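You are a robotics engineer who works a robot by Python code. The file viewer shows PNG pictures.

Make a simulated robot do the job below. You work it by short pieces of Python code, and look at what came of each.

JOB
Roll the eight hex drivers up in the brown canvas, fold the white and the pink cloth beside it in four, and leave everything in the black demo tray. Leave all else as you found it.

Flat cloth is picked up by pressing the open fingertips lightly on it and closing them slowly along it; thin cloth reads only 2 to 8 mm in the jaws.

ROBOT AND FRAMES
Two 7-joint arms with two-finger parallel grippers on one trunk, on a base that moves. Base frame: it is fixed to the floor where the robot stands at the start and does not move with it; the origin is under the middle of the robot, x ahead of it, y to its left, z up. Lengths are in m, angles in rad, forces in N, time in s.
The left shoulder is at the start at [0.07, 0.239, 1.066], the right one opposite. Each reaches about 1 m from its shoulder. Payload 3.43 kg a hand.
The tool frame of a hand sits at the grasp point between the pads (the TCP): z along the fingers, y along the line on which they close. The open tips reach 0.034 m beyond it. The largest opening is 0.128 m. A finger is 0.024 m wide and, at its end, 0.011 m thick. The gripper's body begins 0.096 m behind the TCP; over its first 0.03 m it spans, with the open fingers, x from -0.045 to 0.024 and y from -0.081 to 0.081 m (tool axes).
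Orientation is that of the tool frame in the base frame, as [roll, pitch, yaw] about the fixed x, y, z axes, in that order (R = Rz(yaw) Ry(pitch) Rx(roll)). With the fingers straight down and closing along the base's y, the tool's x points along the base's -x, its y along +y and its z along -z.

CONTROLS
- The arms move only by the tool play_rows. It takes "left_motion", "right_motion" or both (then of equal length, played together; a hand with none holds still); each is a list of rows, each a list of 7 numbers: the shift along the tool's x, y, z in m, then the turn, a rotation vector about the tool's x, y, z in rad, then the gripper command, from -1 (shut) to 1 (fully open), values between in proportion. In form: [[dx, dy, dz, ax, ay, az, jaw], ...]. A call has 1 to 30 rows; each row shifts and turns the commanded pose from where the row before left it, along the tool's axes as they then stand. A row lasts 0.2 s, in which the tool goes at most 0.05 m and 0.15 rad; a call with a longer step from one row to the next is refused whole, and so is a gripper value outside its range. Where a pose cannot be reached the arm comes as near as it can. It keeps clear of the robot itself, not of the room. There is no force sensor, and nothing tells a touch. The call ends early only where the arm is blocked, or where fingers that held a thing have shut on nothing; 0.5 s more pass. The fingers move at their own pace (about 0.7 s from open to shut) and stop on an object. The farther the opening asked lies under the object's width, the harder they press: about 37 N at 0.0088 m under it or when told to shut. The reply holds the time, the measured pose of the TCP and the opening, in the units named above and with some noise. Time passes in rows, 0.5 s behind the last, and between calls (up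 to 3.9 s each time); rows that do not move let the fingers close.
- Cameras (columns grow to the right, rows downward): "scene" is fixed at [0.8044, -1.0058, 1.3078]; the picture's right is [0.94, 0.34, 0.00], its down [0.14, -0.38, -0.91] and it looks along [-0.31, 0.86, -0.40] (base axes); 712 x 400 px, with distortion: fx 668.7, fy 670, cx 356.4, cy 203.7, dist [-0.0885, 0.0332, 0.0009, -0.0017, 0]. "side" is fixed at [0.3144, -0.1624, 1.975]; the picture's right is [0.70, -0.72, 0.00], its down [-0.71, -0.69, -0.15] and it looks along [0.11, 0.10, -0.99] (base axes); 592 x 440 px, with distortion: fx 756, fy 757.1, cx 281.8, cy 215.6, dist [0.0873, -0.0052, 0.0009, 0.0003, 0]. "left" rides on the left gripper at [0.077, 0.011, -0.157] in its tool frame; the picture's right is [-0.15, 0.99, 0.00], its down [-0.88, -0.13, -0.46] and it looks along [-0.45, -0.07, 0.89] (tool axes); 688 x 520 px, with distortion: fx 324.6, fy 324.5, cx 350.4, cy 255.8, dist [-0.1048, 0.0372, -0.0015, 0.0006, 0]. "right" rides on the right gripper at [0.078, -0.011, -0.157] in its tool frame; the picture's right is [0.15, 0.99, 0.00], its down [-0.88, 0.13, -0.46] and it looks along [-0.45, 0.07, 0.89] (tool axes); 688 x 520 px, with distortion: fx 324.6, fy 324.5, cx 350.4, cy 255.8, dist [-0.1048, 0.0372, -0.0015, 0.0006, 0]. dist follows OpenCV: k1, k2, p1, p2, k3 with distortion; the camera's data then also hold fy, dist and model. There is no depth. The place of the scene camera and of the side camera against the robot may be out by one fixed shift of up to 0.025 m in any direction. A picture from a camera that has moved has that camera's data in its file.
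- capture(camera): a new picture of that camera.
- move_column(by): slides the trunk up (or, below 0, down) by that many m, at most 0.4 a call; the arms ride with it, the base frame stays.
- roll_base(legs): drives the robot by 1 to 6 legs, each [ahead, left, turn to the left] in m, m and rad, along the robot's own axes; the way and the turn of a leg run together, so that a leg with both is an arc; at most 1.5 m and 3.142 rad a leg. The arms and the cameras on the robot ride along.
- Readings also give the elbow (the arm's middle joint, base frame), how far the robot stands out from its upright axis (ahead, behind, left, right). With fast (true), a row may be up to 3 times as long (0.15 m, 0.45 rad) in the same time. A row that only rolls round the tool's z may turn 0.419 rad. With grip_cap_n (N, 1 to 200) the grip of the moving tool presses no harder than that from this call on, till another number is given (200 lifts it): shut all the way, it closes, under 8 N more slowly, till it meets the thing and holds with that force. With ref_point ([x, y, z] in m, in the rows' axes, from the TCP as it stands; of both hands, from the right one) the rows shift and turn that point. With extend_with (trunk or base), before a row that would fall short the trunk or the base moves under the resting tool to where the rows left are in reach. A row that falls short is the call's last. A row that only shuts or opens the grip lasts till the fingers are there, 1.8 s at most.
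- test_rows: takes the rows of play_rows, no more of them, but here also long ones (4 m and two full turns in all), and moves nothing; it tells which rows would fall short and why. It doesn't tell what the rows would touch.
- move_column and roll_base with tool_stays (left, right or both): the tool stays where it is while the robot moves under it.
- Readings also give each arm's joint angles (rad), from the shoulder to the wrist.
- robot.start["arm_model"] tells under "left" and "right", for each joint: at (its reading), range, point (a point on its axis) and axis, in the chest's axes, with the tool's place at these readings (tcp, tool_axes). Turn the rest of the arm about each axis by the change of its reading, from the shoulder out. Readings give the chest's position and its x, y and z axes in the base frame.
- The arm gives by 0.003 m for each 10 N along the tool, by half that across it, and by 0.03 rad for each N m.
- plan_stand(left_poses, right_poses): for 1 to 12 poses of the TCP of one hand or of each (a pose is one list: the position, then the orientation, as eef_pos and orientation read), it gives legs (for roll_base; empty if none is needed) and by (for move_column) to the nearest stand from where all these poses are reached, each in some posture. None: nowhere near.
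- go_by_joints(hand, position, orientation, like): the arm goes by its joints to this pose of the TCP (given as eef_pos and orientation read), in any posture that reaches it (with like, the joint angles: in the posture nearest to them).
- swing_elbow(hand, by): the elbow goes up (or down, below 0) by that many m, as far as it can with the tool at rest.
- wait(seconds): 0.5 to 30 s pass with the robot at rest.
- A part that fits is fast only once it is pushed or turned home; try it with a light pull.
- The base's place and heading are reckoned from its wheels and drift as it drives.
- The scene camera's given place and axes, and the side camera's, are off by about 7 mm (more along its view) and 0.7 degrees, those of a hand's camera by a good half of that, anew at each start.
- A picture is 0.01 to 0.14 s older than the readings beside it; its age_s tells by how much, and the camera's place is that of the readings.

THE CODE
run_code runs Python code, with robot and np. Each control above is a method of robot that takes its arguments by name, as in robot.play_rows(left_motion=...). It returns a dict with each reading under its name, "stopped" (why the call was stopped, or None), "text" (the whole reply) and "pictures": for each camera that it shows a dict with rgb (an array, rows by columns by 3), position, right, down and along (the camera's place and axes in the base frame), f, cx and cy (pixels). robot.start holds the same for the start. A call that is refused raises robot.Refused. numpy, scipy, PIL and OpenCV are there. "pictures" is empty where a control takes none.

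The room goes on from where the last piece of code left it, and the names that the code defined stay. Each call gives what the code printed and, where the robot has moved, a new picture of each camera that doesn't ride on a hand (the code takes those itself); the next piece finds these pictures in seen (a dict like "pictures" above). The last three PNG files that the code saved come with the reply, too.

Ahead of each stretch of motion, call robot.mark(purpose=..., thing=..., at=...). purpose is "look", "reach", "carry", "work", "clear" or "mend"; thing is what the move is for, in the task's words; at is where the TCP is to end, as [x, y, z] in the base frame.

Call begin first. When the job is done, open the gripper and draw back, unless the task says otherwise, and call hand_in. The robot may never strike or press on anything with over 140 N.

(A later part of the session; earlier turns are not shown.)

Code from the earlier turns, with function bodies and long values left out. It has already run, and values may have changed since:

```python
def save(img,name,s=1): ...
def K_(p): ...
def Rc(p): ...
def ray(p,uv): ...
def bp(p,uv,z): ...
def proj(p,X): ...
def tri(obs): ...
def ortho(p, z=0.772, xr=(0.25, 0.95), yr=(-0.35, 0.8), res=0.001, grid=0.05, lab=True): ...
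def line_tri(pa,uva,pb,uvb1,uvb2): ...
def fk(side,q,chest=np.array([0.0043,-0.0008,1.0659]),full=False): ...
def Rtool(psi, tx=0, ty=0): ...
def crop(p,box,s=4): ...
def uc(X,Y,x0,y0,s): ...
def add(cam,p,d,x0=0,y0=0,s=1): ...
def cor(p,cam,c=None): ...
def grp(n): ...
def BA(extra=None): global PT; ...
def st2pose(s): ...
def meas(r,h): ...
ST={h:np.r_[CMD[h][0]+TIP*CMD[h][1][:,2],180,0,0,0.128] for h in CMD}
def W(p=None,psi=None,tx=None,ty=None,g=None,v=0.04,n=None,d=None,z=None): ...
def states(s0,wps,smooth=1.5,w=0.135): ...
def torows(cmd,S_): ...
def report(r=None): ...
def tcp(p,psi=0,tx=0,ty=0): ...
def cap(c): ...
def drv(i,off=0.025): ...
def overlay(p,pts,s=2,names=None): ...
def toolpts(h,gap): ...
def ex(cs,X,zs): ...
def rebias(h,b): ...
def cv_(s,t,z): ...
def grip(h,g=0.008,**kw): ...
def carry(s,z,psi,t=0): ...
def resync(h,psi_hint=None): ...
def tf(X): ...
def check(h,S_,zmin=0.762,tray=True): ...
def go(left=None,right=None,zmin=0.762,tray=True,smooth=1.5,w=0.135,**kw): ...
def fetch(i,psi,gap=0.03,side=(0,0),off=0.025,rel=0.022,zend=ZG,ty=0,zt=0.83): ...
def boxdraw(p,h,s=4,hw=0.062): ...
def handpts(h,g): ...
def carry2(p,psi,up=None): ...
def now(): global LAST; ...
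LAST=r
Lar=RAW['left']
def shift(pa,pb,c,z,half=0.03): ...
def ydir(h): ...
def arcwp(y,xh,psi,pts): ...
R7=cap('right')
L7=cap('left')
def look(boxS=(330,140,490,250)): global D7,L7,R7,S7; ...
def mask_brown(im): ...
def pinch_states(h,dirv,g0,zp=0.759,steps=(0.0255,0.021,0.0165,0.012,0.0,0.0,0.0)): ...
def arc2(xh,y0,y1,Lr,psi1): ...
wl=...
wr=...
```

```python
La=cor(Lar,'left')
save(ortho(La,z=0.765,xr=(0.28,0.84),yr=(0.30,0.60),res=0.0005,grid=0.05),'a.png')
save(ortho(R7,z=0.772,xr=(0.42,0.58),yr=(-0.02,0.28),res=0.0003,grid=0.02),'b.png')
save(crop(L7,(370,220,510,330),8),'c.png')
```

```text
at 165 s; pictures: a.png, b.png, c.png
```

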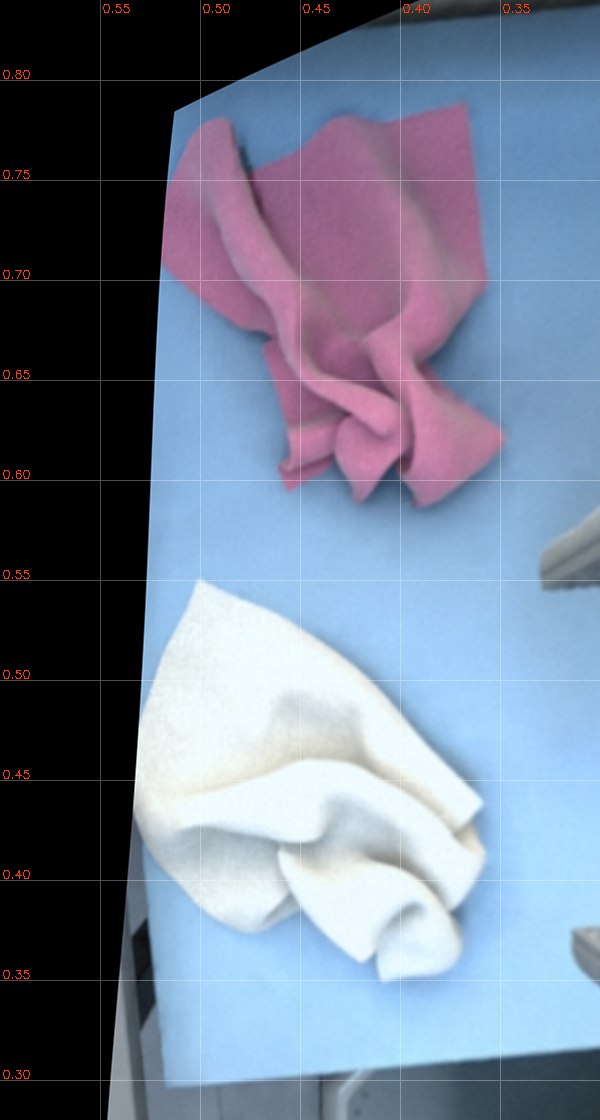

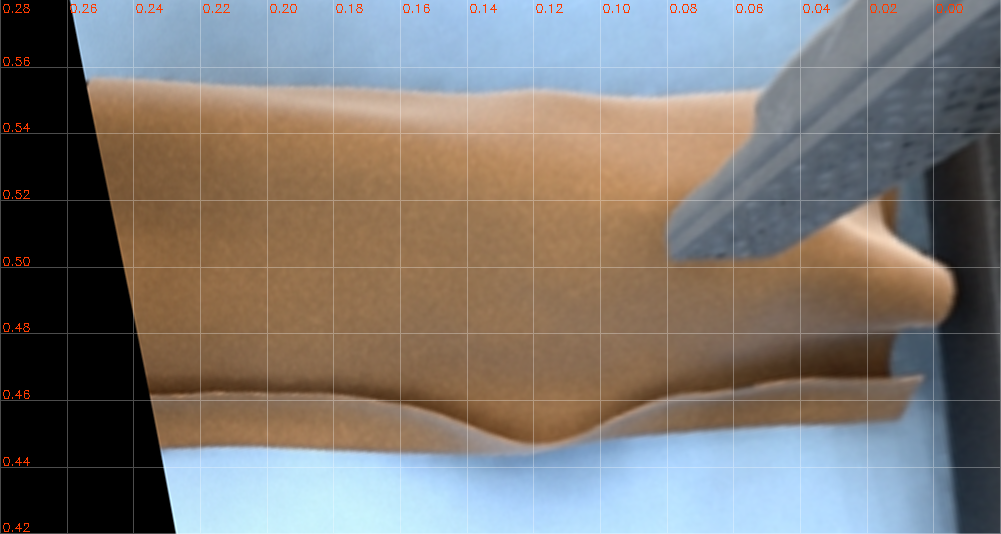

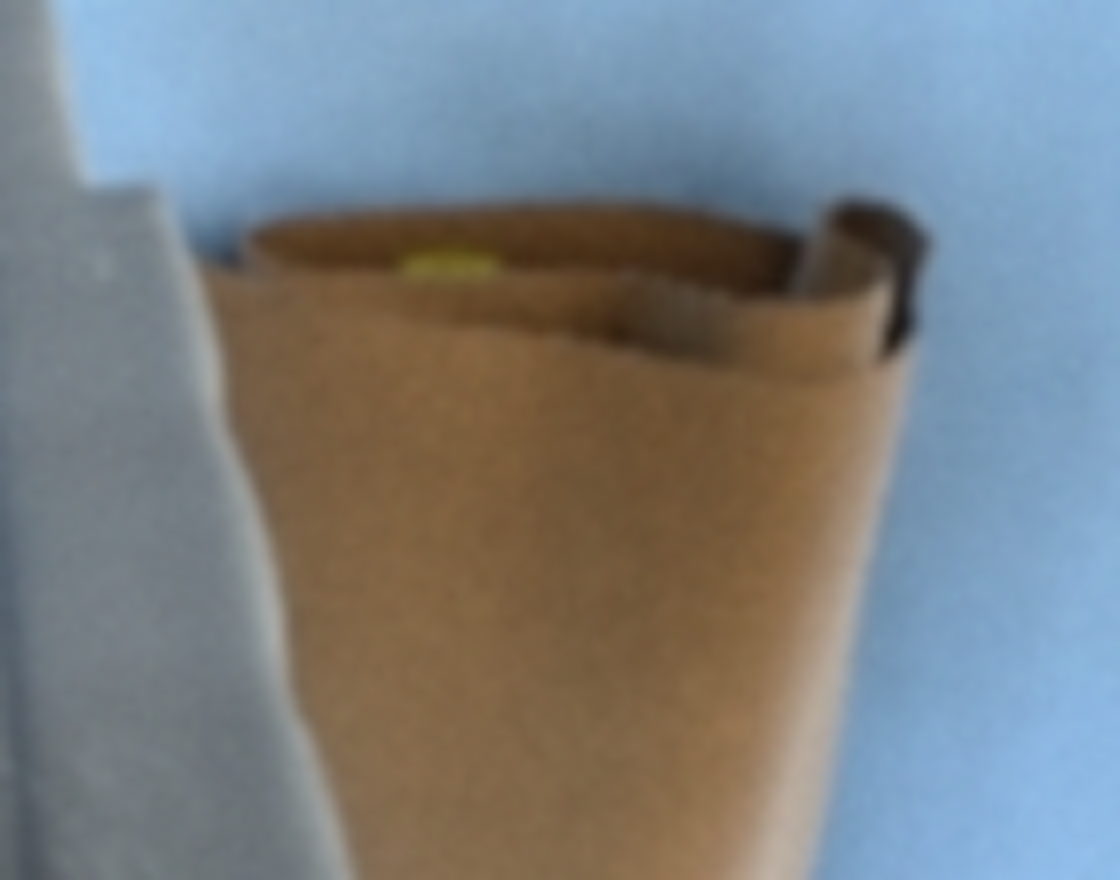

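```python
for z in(0.762,0.77,0.777,0.785,0.79): print(z,'yellow',bp(L7,uc(450,255,370,220,8),z),'bottom edge',bp(L7,uc(450,208,370,220,8),z),'top edge',bp(L7,uc(450,280,370,220,8),z))
save(crop(R7,(330,0,580,330),3.5),'a.png'); save(crop(S7,(355,160,455,235),11),'b.png')
```

```text
0.762 yellow [0.5009 0.2467 0.762 ] bottom edge [0.5006 0.2531 0.762 ] top edge [0.5011 0.2433 0.762 ]
0.77 yellow [0.4991 0.2508 0.77  ] bottom edge [0.4988 0.257  0.77  ] top edge [0.4993 0.2474 0.77  ]
0.777 yellow [0.4975 0.2543 0.777 ] bottom edge [0.4972 0.2604 0.777 ] top edge [0.4977 0.251  0.777 ]
0.785 yellow [0.4957 0.2584 0.785 ] bottom edge [0.4954 0.2642 0.785 ] top edge [0.4959 0.2552 0.785 ]
0.79 yellow [0.4946 0.2609 0.79  ] bottom edge [0.4943 0.2667 0.79  ] top edge [0.4947 0.2578 0.79  ]
at 165 s; pictures: a.png, b.png
```

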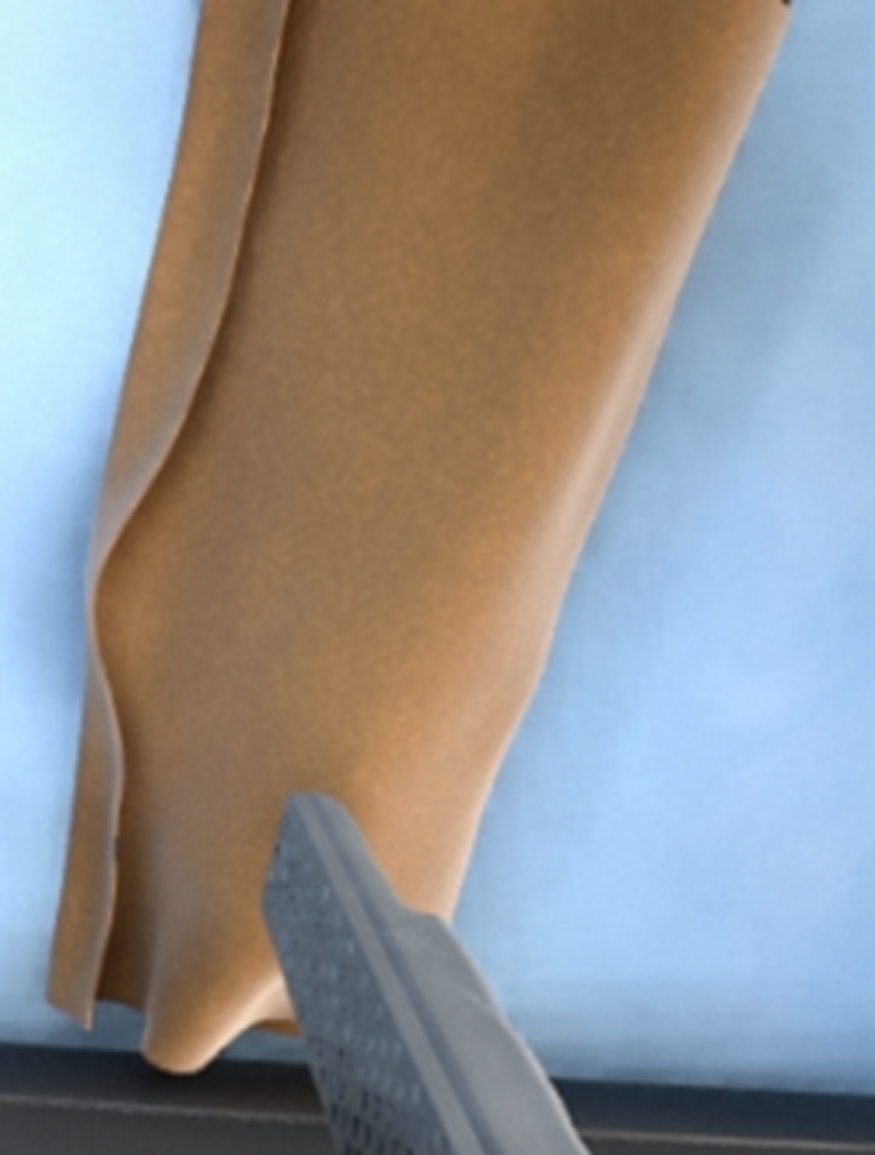

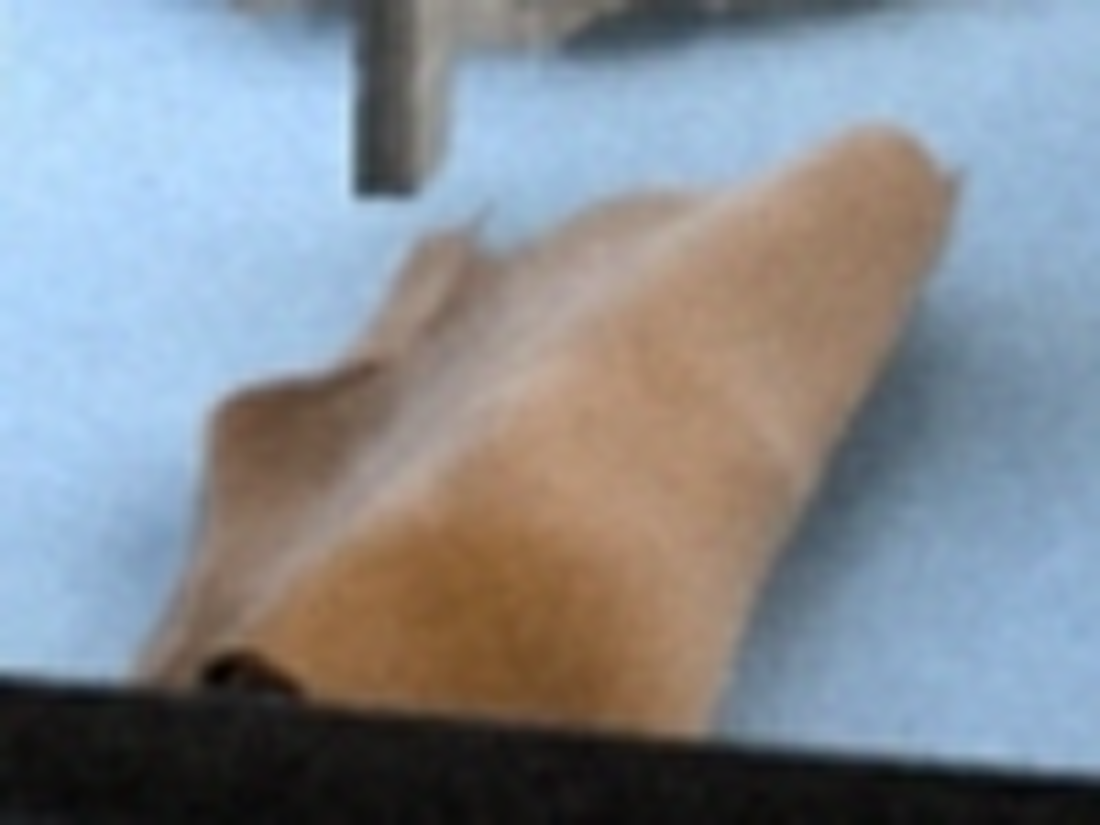

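```python
robot.mark(purpose='reach',thing='driver at the end of the roll',at=tcp([0.503,0.292,0.776],91,-42,0))
wl=[W([0.49,0.305,0.81],psi=92,tx=-32,g=0.05),W([0.503,0.292,0.776],psi=91,tx=-42,v=0.02)]
go(left=wl,test=True);go(left=wl)
L7=cap('left');save(L7['rgb'],'a.png',2);save(crop(L7,(260,190,460,340),6),'b.png')
```

```text
8 rows: every row is in reach
8 rows
left tip [0.5033 0.2916 0.7759] err mm [ 0.3 -0.4 -0.1] rot mrad [-0.  3.  2.] gap 0.0505 q [1.421, 0.937, -1.595, 1.833, 1.995, -0.916, -0.869]
right tip [0.4495 0.0895 0.8402] err mm [-0.6 -0.5  0.2] rot mrad [ 0. -4.  0.] gap 0.07 q [1.798, 0.436, -1.726, 1.953, -1.408, 1.44, -0.11]
t 167.7 chest [-0.0735, 0.1477, 1.0649] stopped None
at 168 s; pictures: scene, side, a.png, b.png
```

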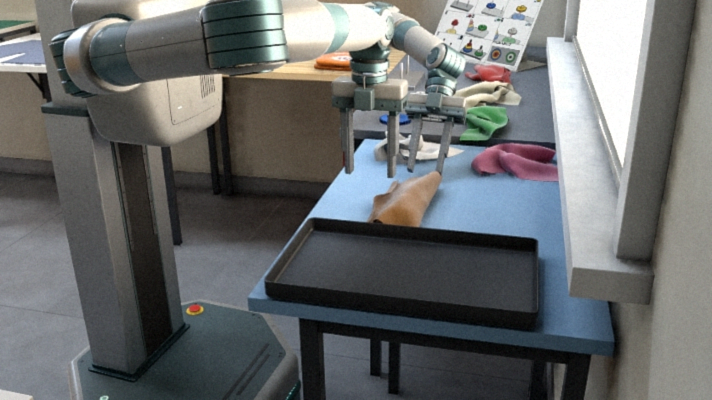

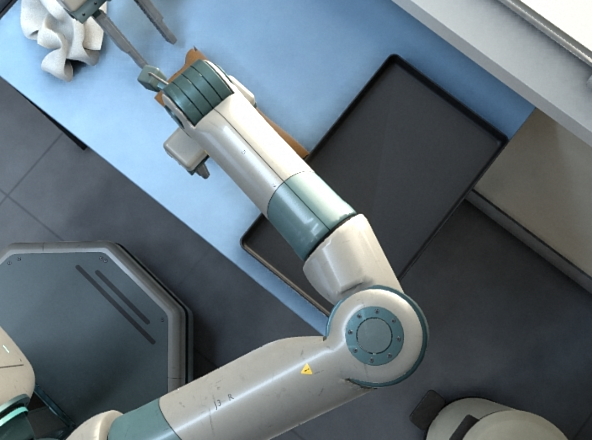

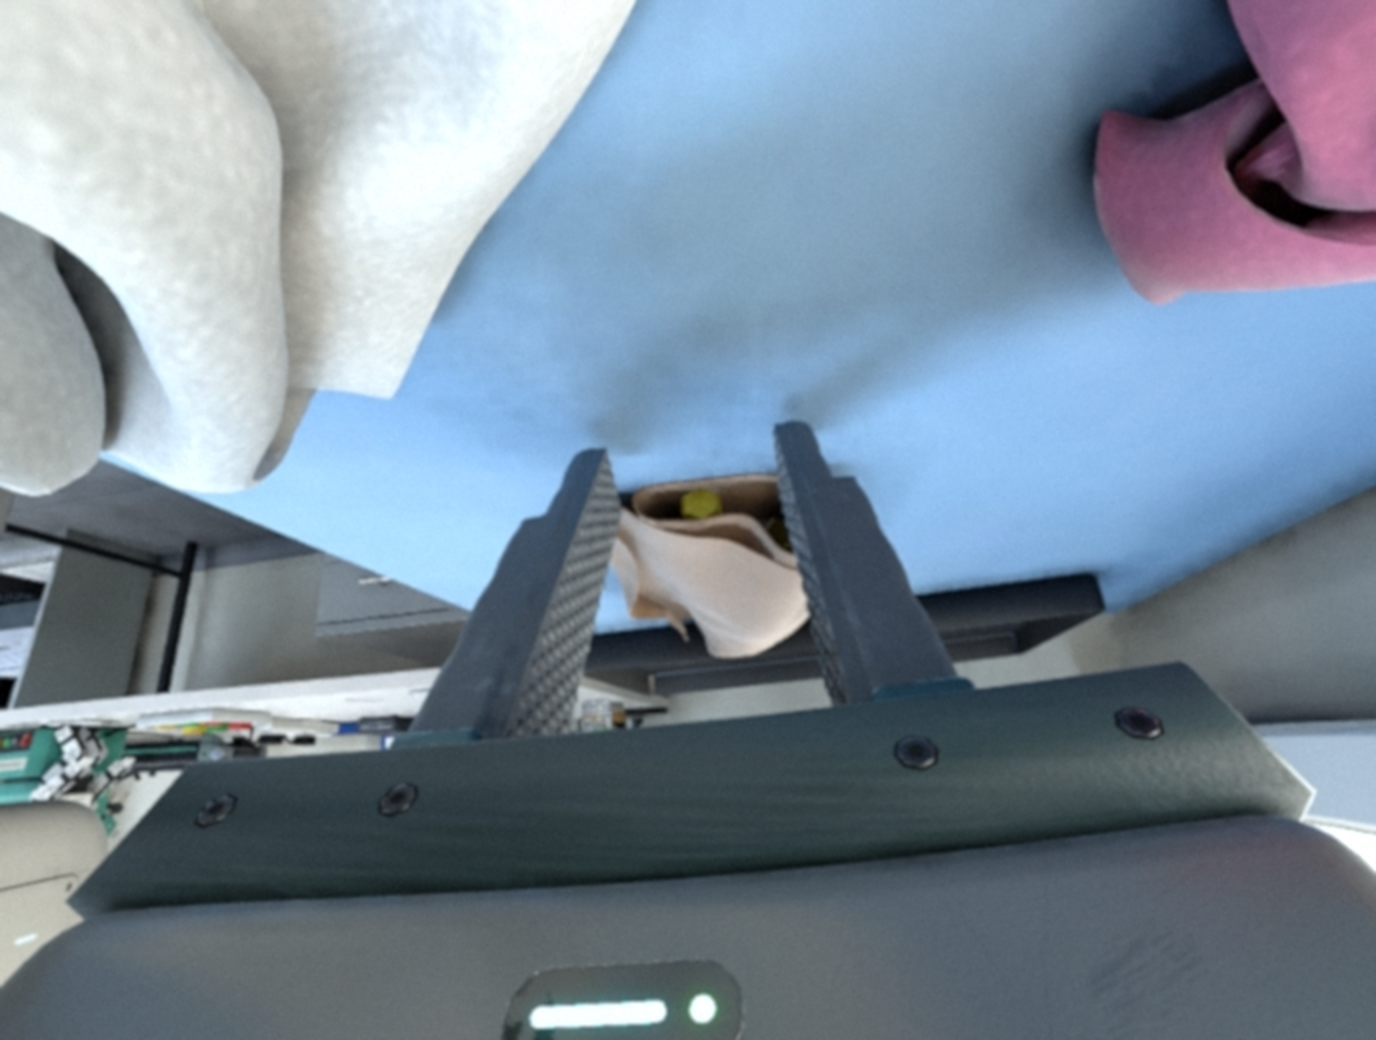

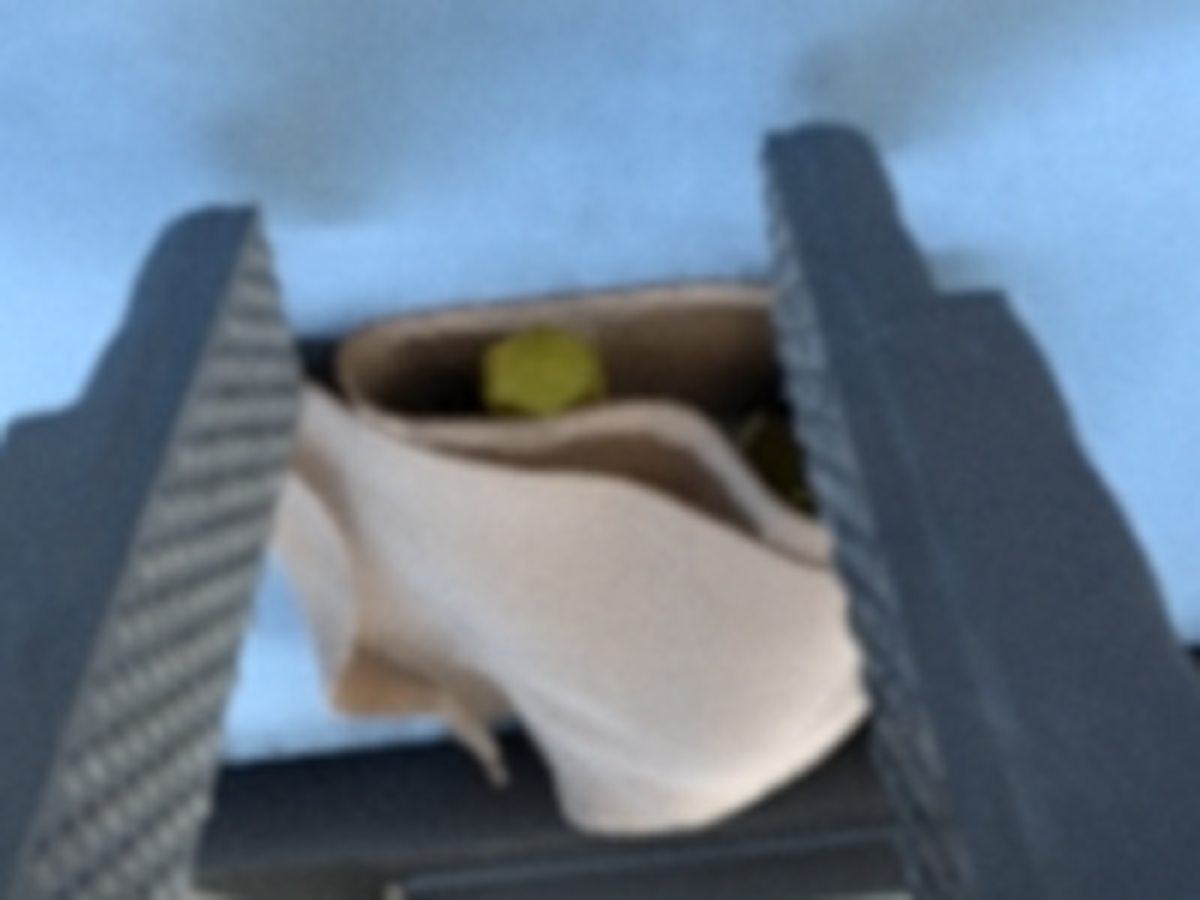

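```python
robot.mark(purpose='reach',thing='canvas roll',at=tcp([0.515,0.075,0.767],91,9,0))
wl=[W([0.508,0.27,0.815],tx=-30,g=0.08),W([0.513,0.195,0.825],tx=-12,g=0.097),W([0.513,0.192,0.79],v=0.02),W([0.513,0.188,0.7675],v=0.012)]
wr=[W([0.514,0.068,0.828],tx=9,psi=91,g=0.094,v=0.02),W(n=2),W([0.514,0.072,0.79],v=0.02),W([0.514,0.075,0.767],v=0.012)]
go(left=wl,right=wr,test=True);go(left=wl,right=wr)
look()
```

```text
11 rows: every row is in reach
11 rows
left tip [0.5132 0.1879 0.7675] err mm [ 0.2 -0.1  0. ] rot mrad [ 0. -0.  1.] gap 0.0954 q [1.684, 0.468, -1.808, 1.78, 1.689, -1.166, -0.279]
right tip [0.5134 0.0737 0.7669] err mm [-0.6 -1.3 -0.1] rot mrad [-0. -1. -1.] gap 0.0937 q [1.632, 0.525, -1.73, 1.803, -1.506, 1.281, -0.321]
t 170.9 chest [-0.073, 0.1467, 1.0629] stopped None
at 171 s; pictures: scene, side, a.png, b.png
```

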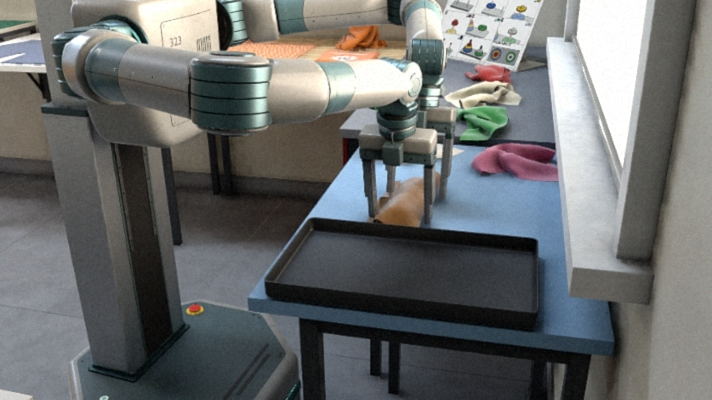

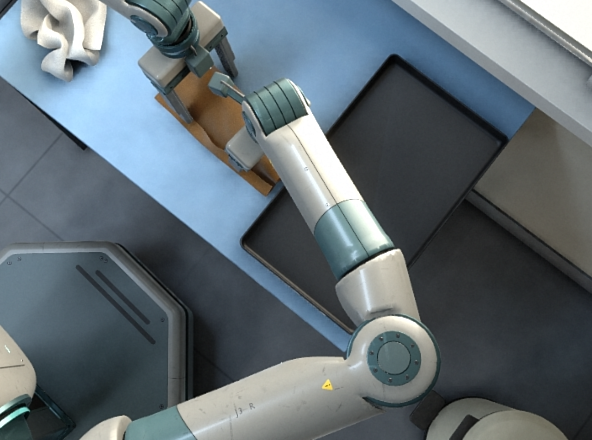

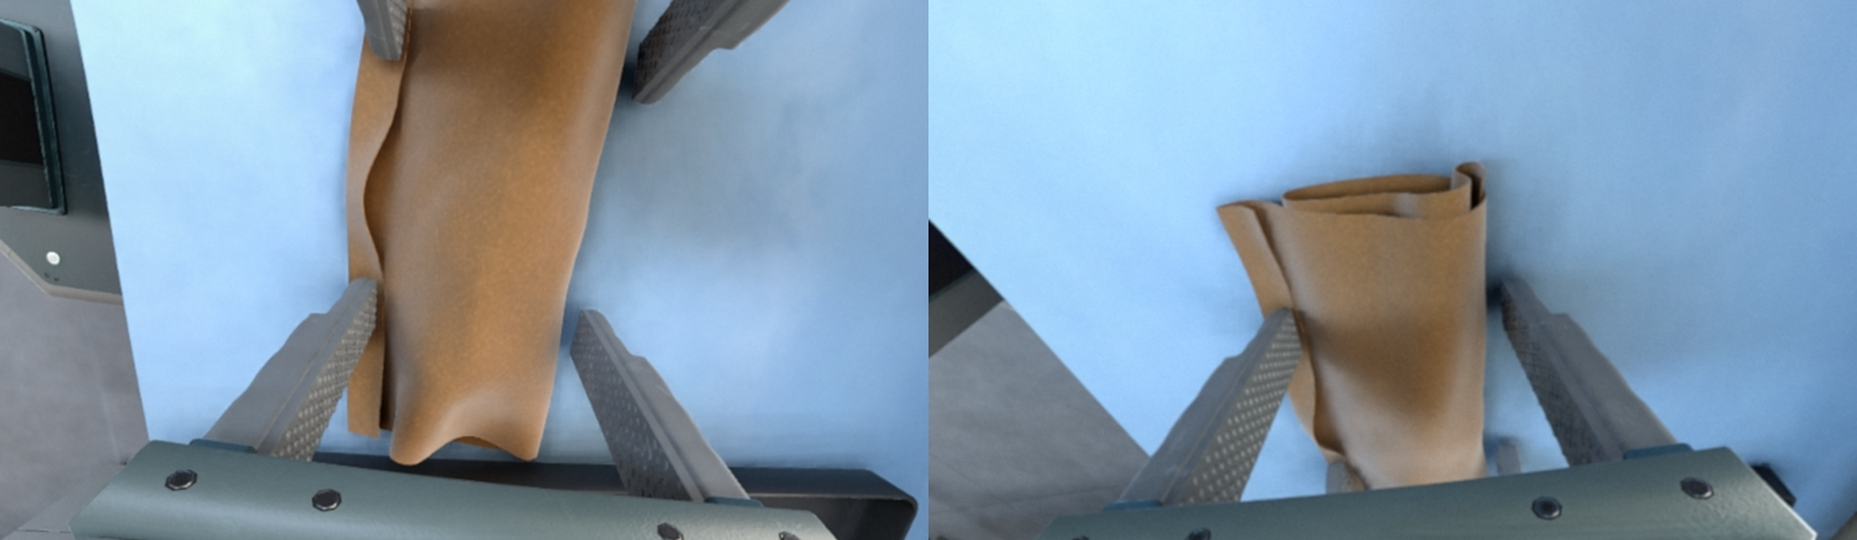

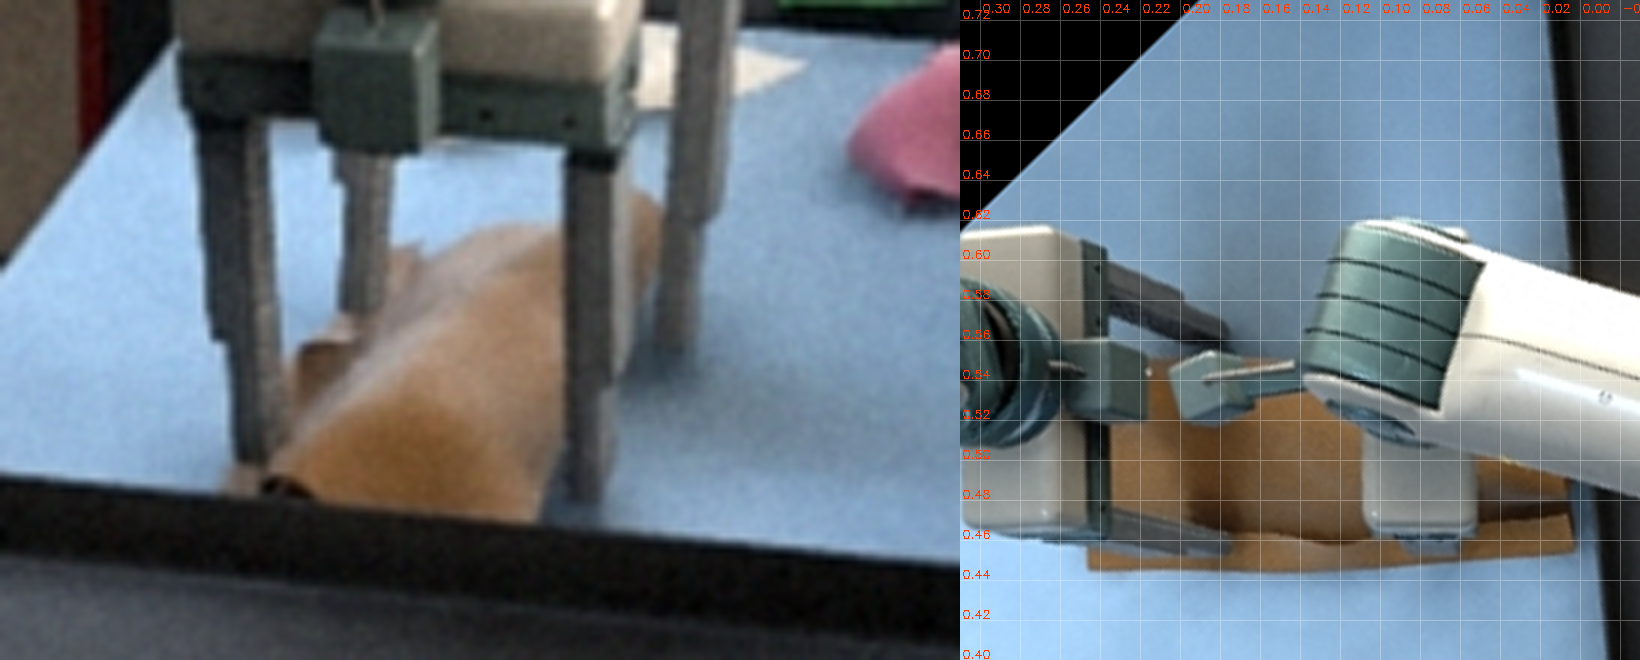

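```python
go(left=[W(g=0.046,n=8)],right=[W(g=0.046,n=8)],smooth=0)
look()
```

```text
8 rows
left tip [0.5128 0.1877 0.7671] err mm [-0.1 -0.4 -0.4] rot mrad [ 3.  2. -1.] gap 0.0459 q [1.682, 0.464, -1.806, 1.777, 1.691, -1.169, -0.281]
right tip [0.5136 0.0734 0.7676] err mm [-0.5 -1.8  0.6] rot mrad [ 5. -4. -2.] gap 0.0455 q [1.632, 0.529, -1.728, 1.806, -1.508, 1.279, -0.321]
t 174.7 chest [-0.0731, 0.1467, 1.0629] stopped None
at 177 s; pictures: scene, side, a.png, b.png
```

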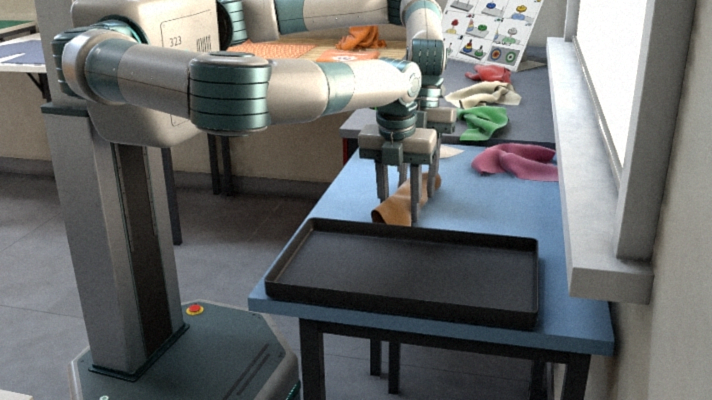

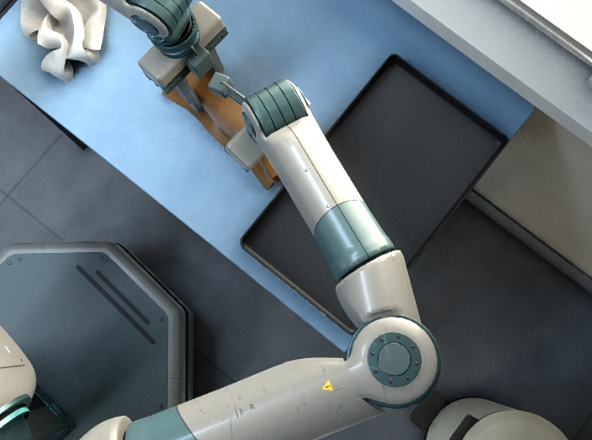

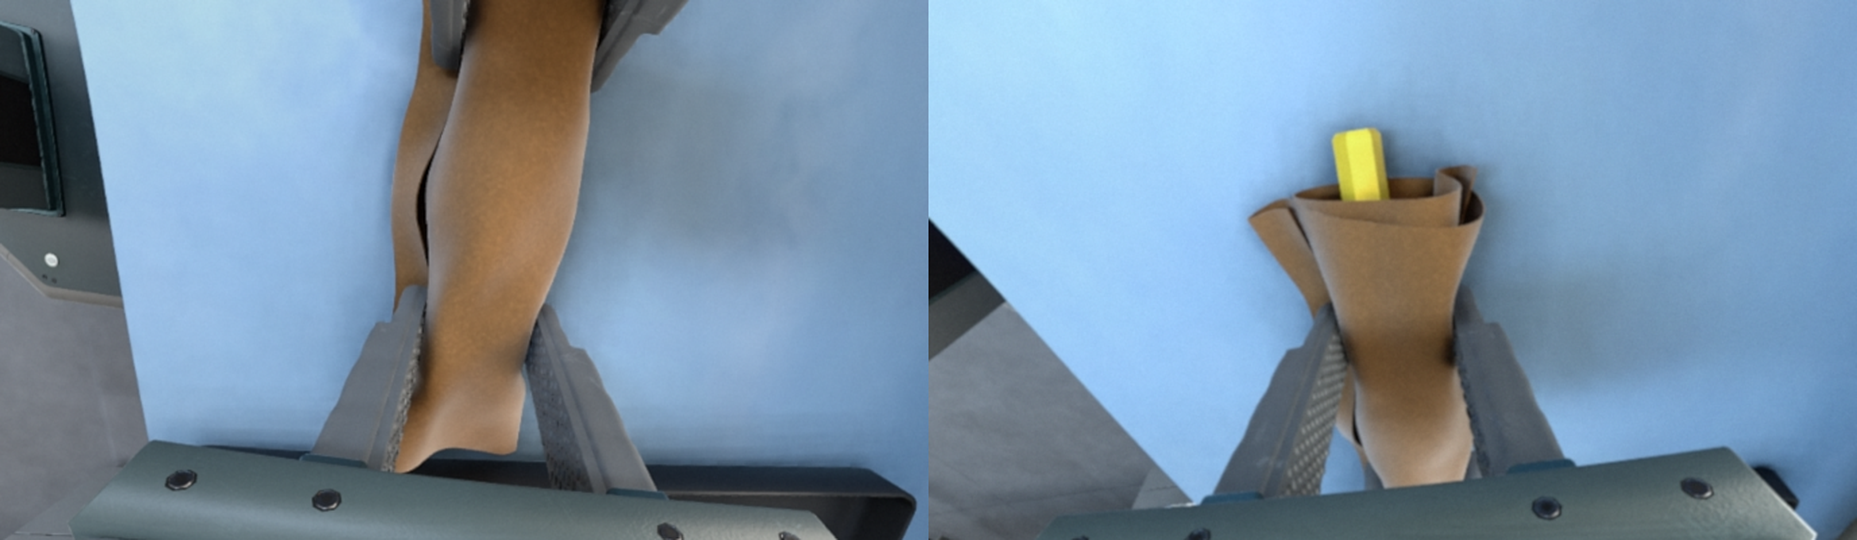

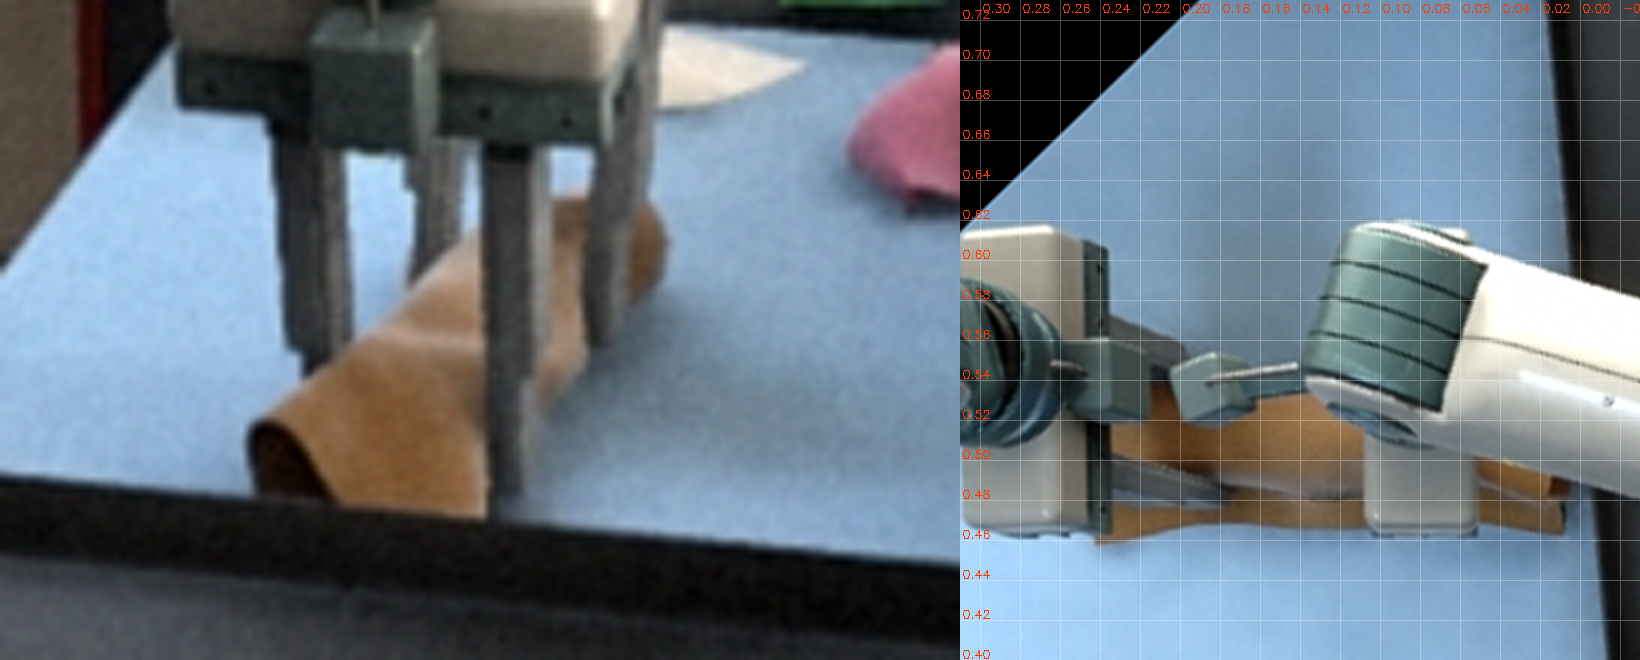

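```python
L7=cap('left')
for z in(0.762,0.77): print(bp(L7,((1357-929)/1.35,130/1.35),z),bp(L7,((1362-929)/1.35,198/1.35),z))
robot.mark(purpose='mend',thing='driver at the end of the roll',at=tcp([0.50,0.305,0.777],91,-68,0))
wl=[W(g=0.062,n=2),W([0.513,0.205,0.825],v=0.025),W([0.502,0.30,0.83],tx=-45,g=0.03),W([0.499,0.31,0.79],tx=-66,g=0.02)]
go(left=wl,test=True)
S_=states(ST['left'],wl); p_,R_=st2pose(S_[-1]); X=p_+handpts('left',0.02)@R_.T; print(X[X[:,1]>0.38][:,2].min())
```

```text
[0.5078 0.2698 0.762 ] [0.5051 0.2442 0.762 ]
[0.5086 0.2714 0.77  ] [0.5061 0.247  0.77  ]
13 rows: every row is in reach
0.7669195536565844
at 182 s; pictures: scene, side
```

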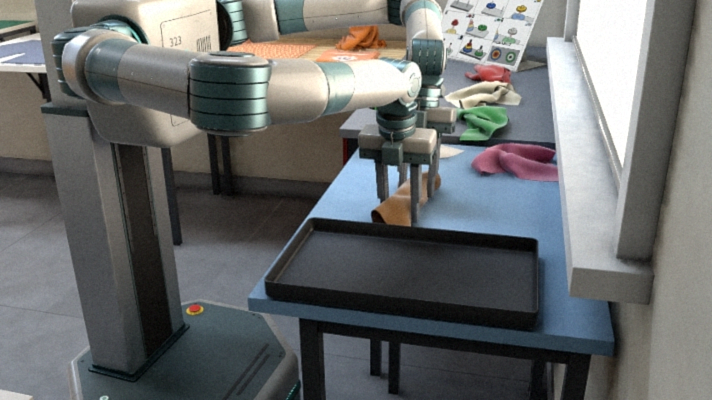

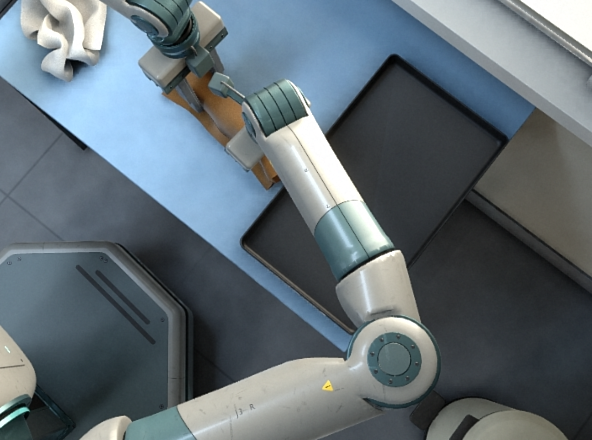

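```python
wl=[W(g=0.062,n=2),W([0.513,0.205,0.825],v=0.025),W([0.51,0.295,0.82],tx=-35,g=0.062),W([0.511,0.305,0.778],tx=-47,v=0.02)]
S_=states(ST['left'],wl); p_,R_=st2pose(S_[-1]); X=p_+handpts('left',0.06)@R_.T; print(X[X[:,1]>0.38][:,2].min())
go(left=wl)
L7=cap('left');save(L7['rgb'],'a.png',1.5);save(crop(L7,(260,190,460,340),6),'b.png')
R7=cap('right');save(R7['rgb'],'c.png',1.5)
```

```text
0.819750575098258
12 rows
left tip [0.5106 0.3048 0.778 ] err mm [-0.4 -0.3  0.1] rot mrad [3. 4. 3.] gap 0.0607 q [1.381, 0.969, -1.566, 1.782, 2.114, -0.908, -1.012]
right tip [0.5133 0.0747 0.7671] err mm [-0.8 -0.5  0.1] rot mrad [ 4. -3. -2.] gap 0.0455 q [1.63, 0.527, -1.728, 1.805, -1.508, 1.278, -0.321]
t 189.9 chest [-0.0735, 0.1476, 1.0632] stopped None
at 192 s; pictures: scene, side, a.png, b.png, c.png
```

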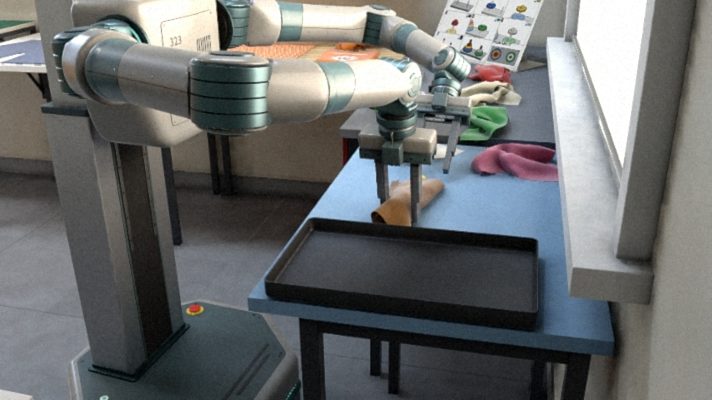

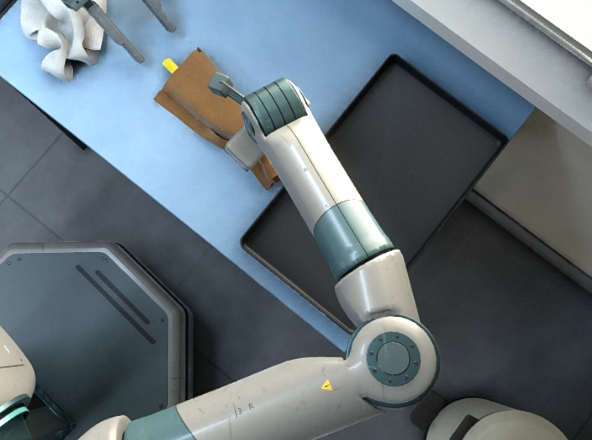

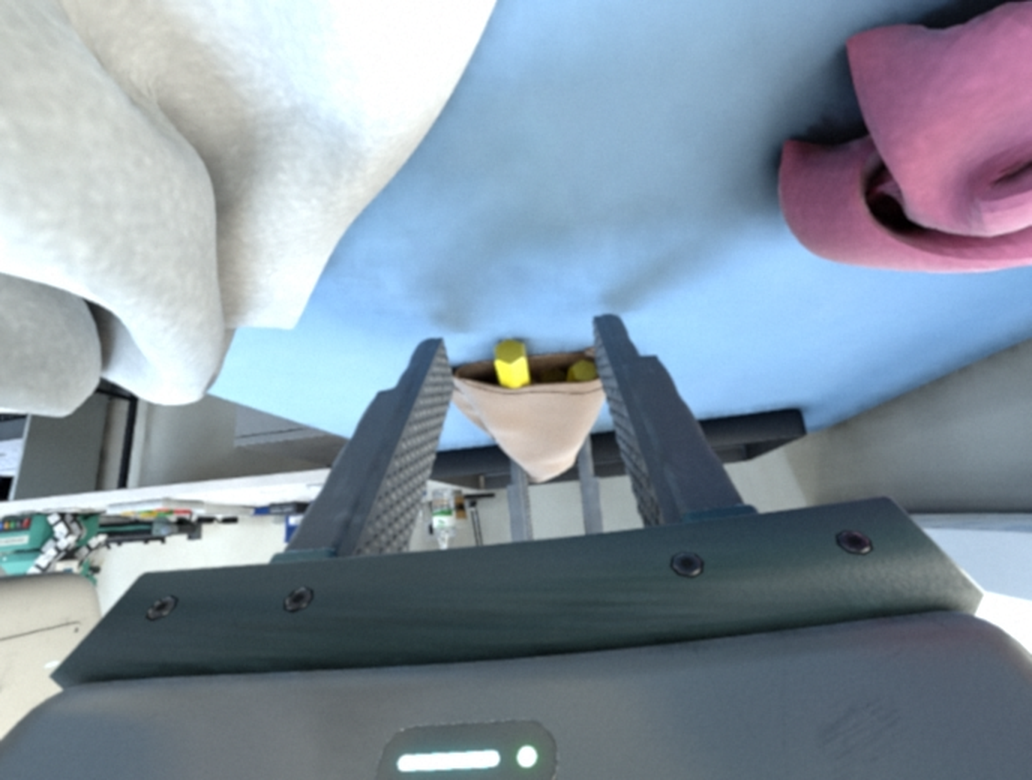

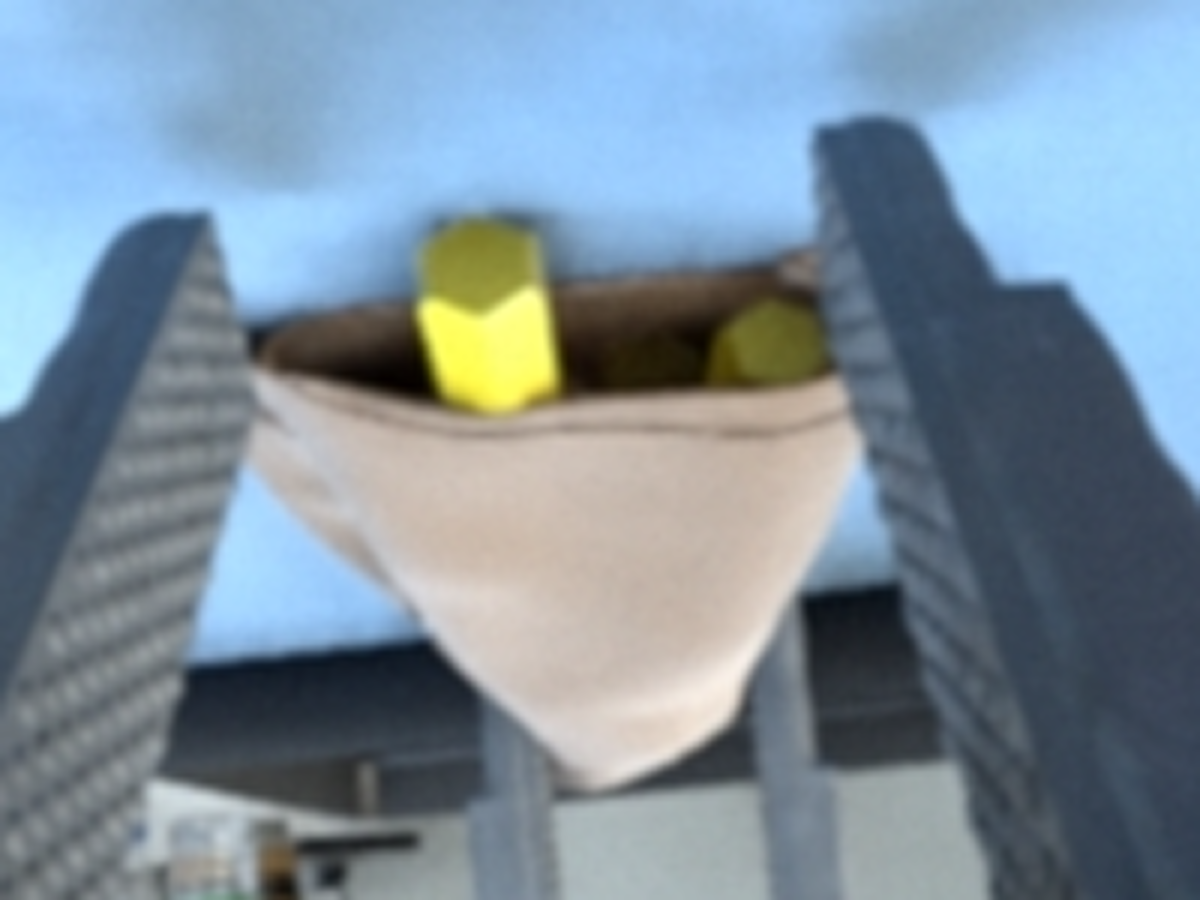

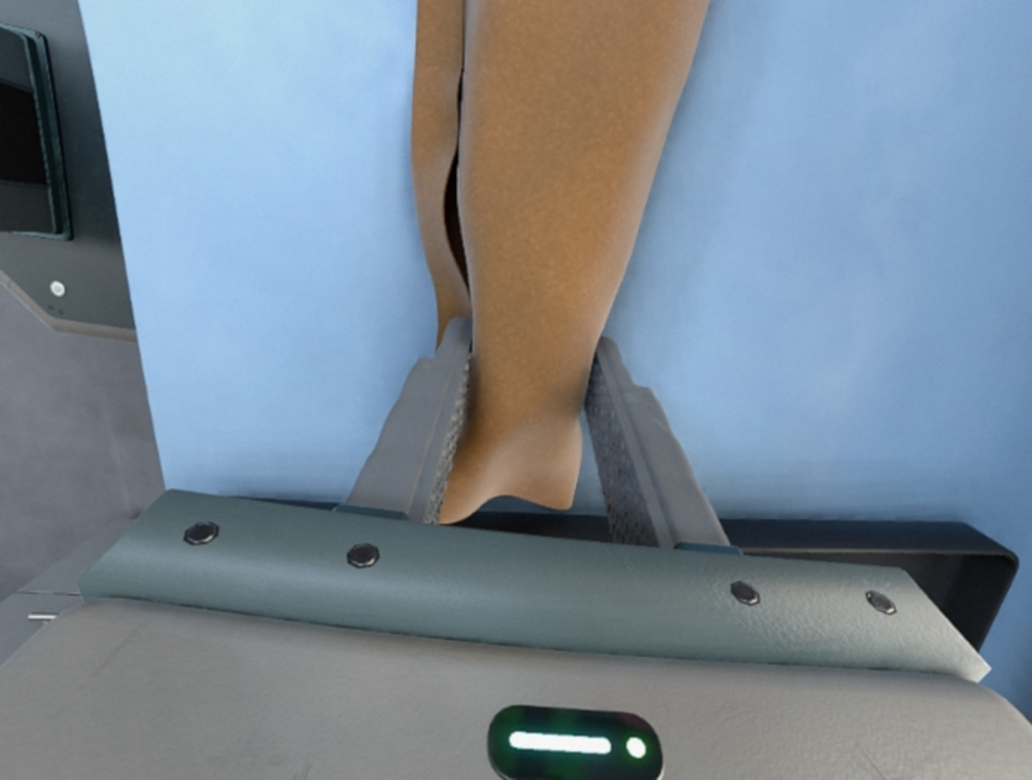

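```python
def lowtip(pt,psi,tx,g):
    # state tip that puts the lower finger's outer end edge at pt
    Rm=Rtool(psi,tx,0); y=Rm[:,1]*(-np.sign(Rm[2,1])); return np.array(pt)-y*(g/2+0.011)
Tp=lowtip([0.508,0.292,0.7665],181,-75,0.11); print(Tp)
wl=[W([0.51,0.305,0.85],psi=135,tx=-58,g=0.09),W(Tp+[0,0,0.02],psi=181,tx=-75,g=0.11),W(Tp,v=0.015)]
wr=[W(g=0.092,n=6)]
S_=states(ST['left'],wl)
for s in S_[::2]:
    p_,R_=st2pose(s); X=p_+handpts('left',s[6])@R_.T; print(X[:,2].min().round(3),X[X[:,1]>0.36][:,2].min().round(3),end=' | ')
go(left=wl,right=wr,test=True)
```

```text
[0.5092 0.2749 0.8302]
0.771 0.814 | 0.784 0.823 | 0.797 0.831 | 0.807 0.821 | 0.8 0.824 | 0.792 0.81 | 0.788 0.8 | 0.771 0.789 | 16 rows: every row is in reach
at 196 s; pictures: scene, side
```

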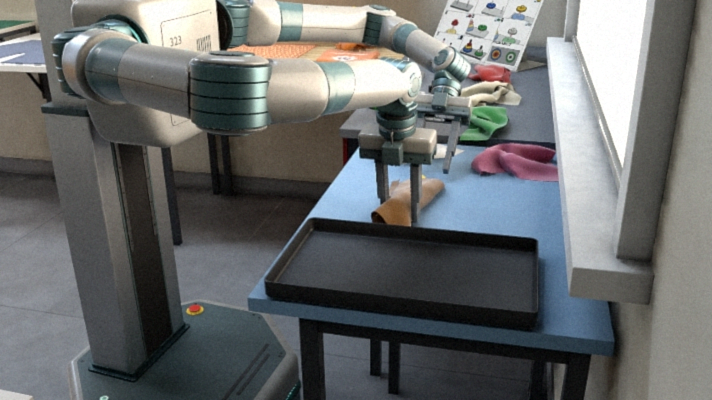

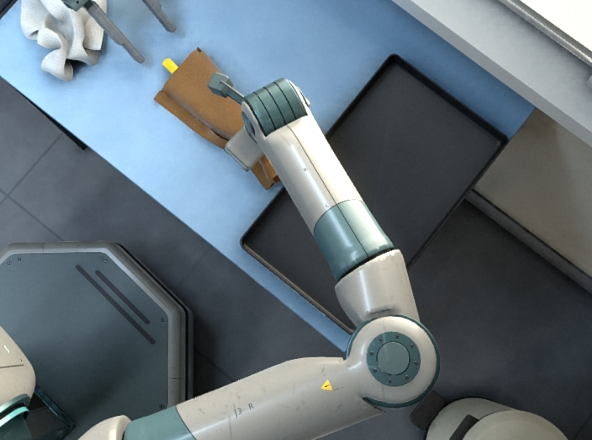

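```python
robot.mark(purpose='mend',thing='drivers at the end of the roll',at=tcp(Tp,181,-75,0))
go(left=wl,right=wr); print(LAST['left_elbow'])
L7=cap('left');save(L7['rgb'],'a.png',2);R7=cap('right');save(R7['rgb'],'b.png',1.5);D7=cap('side');save(crop(D7,(110,10,260,150),7),'c.png')
```

```text
16 rows
left tip [0.5086 0.2745 0.8301] err mm [-0.6 -0.5 -0.1] rot mrad [ 0.  2. -1.] gap 0.1106 q [1.056, 0.972, -1.264, 1.696, 2.578, -0.883, 0.119]
right tip [0.5134 0.0753 0.7666] err mm [-0.5  0.3 -0.4] rot mrad [-0.  3. -1.] gap 0.0927 q [1.627, 0.522, -1.73, 1.796, -1.506, 1.281, -0.325]
t 200.4 chest [-0.0735, 0.1476, 1.0648] stopped None
[0.227, 0.724, 0.942]
at 200 s; pictures: scene, side, a.png, b.png, c.png
```

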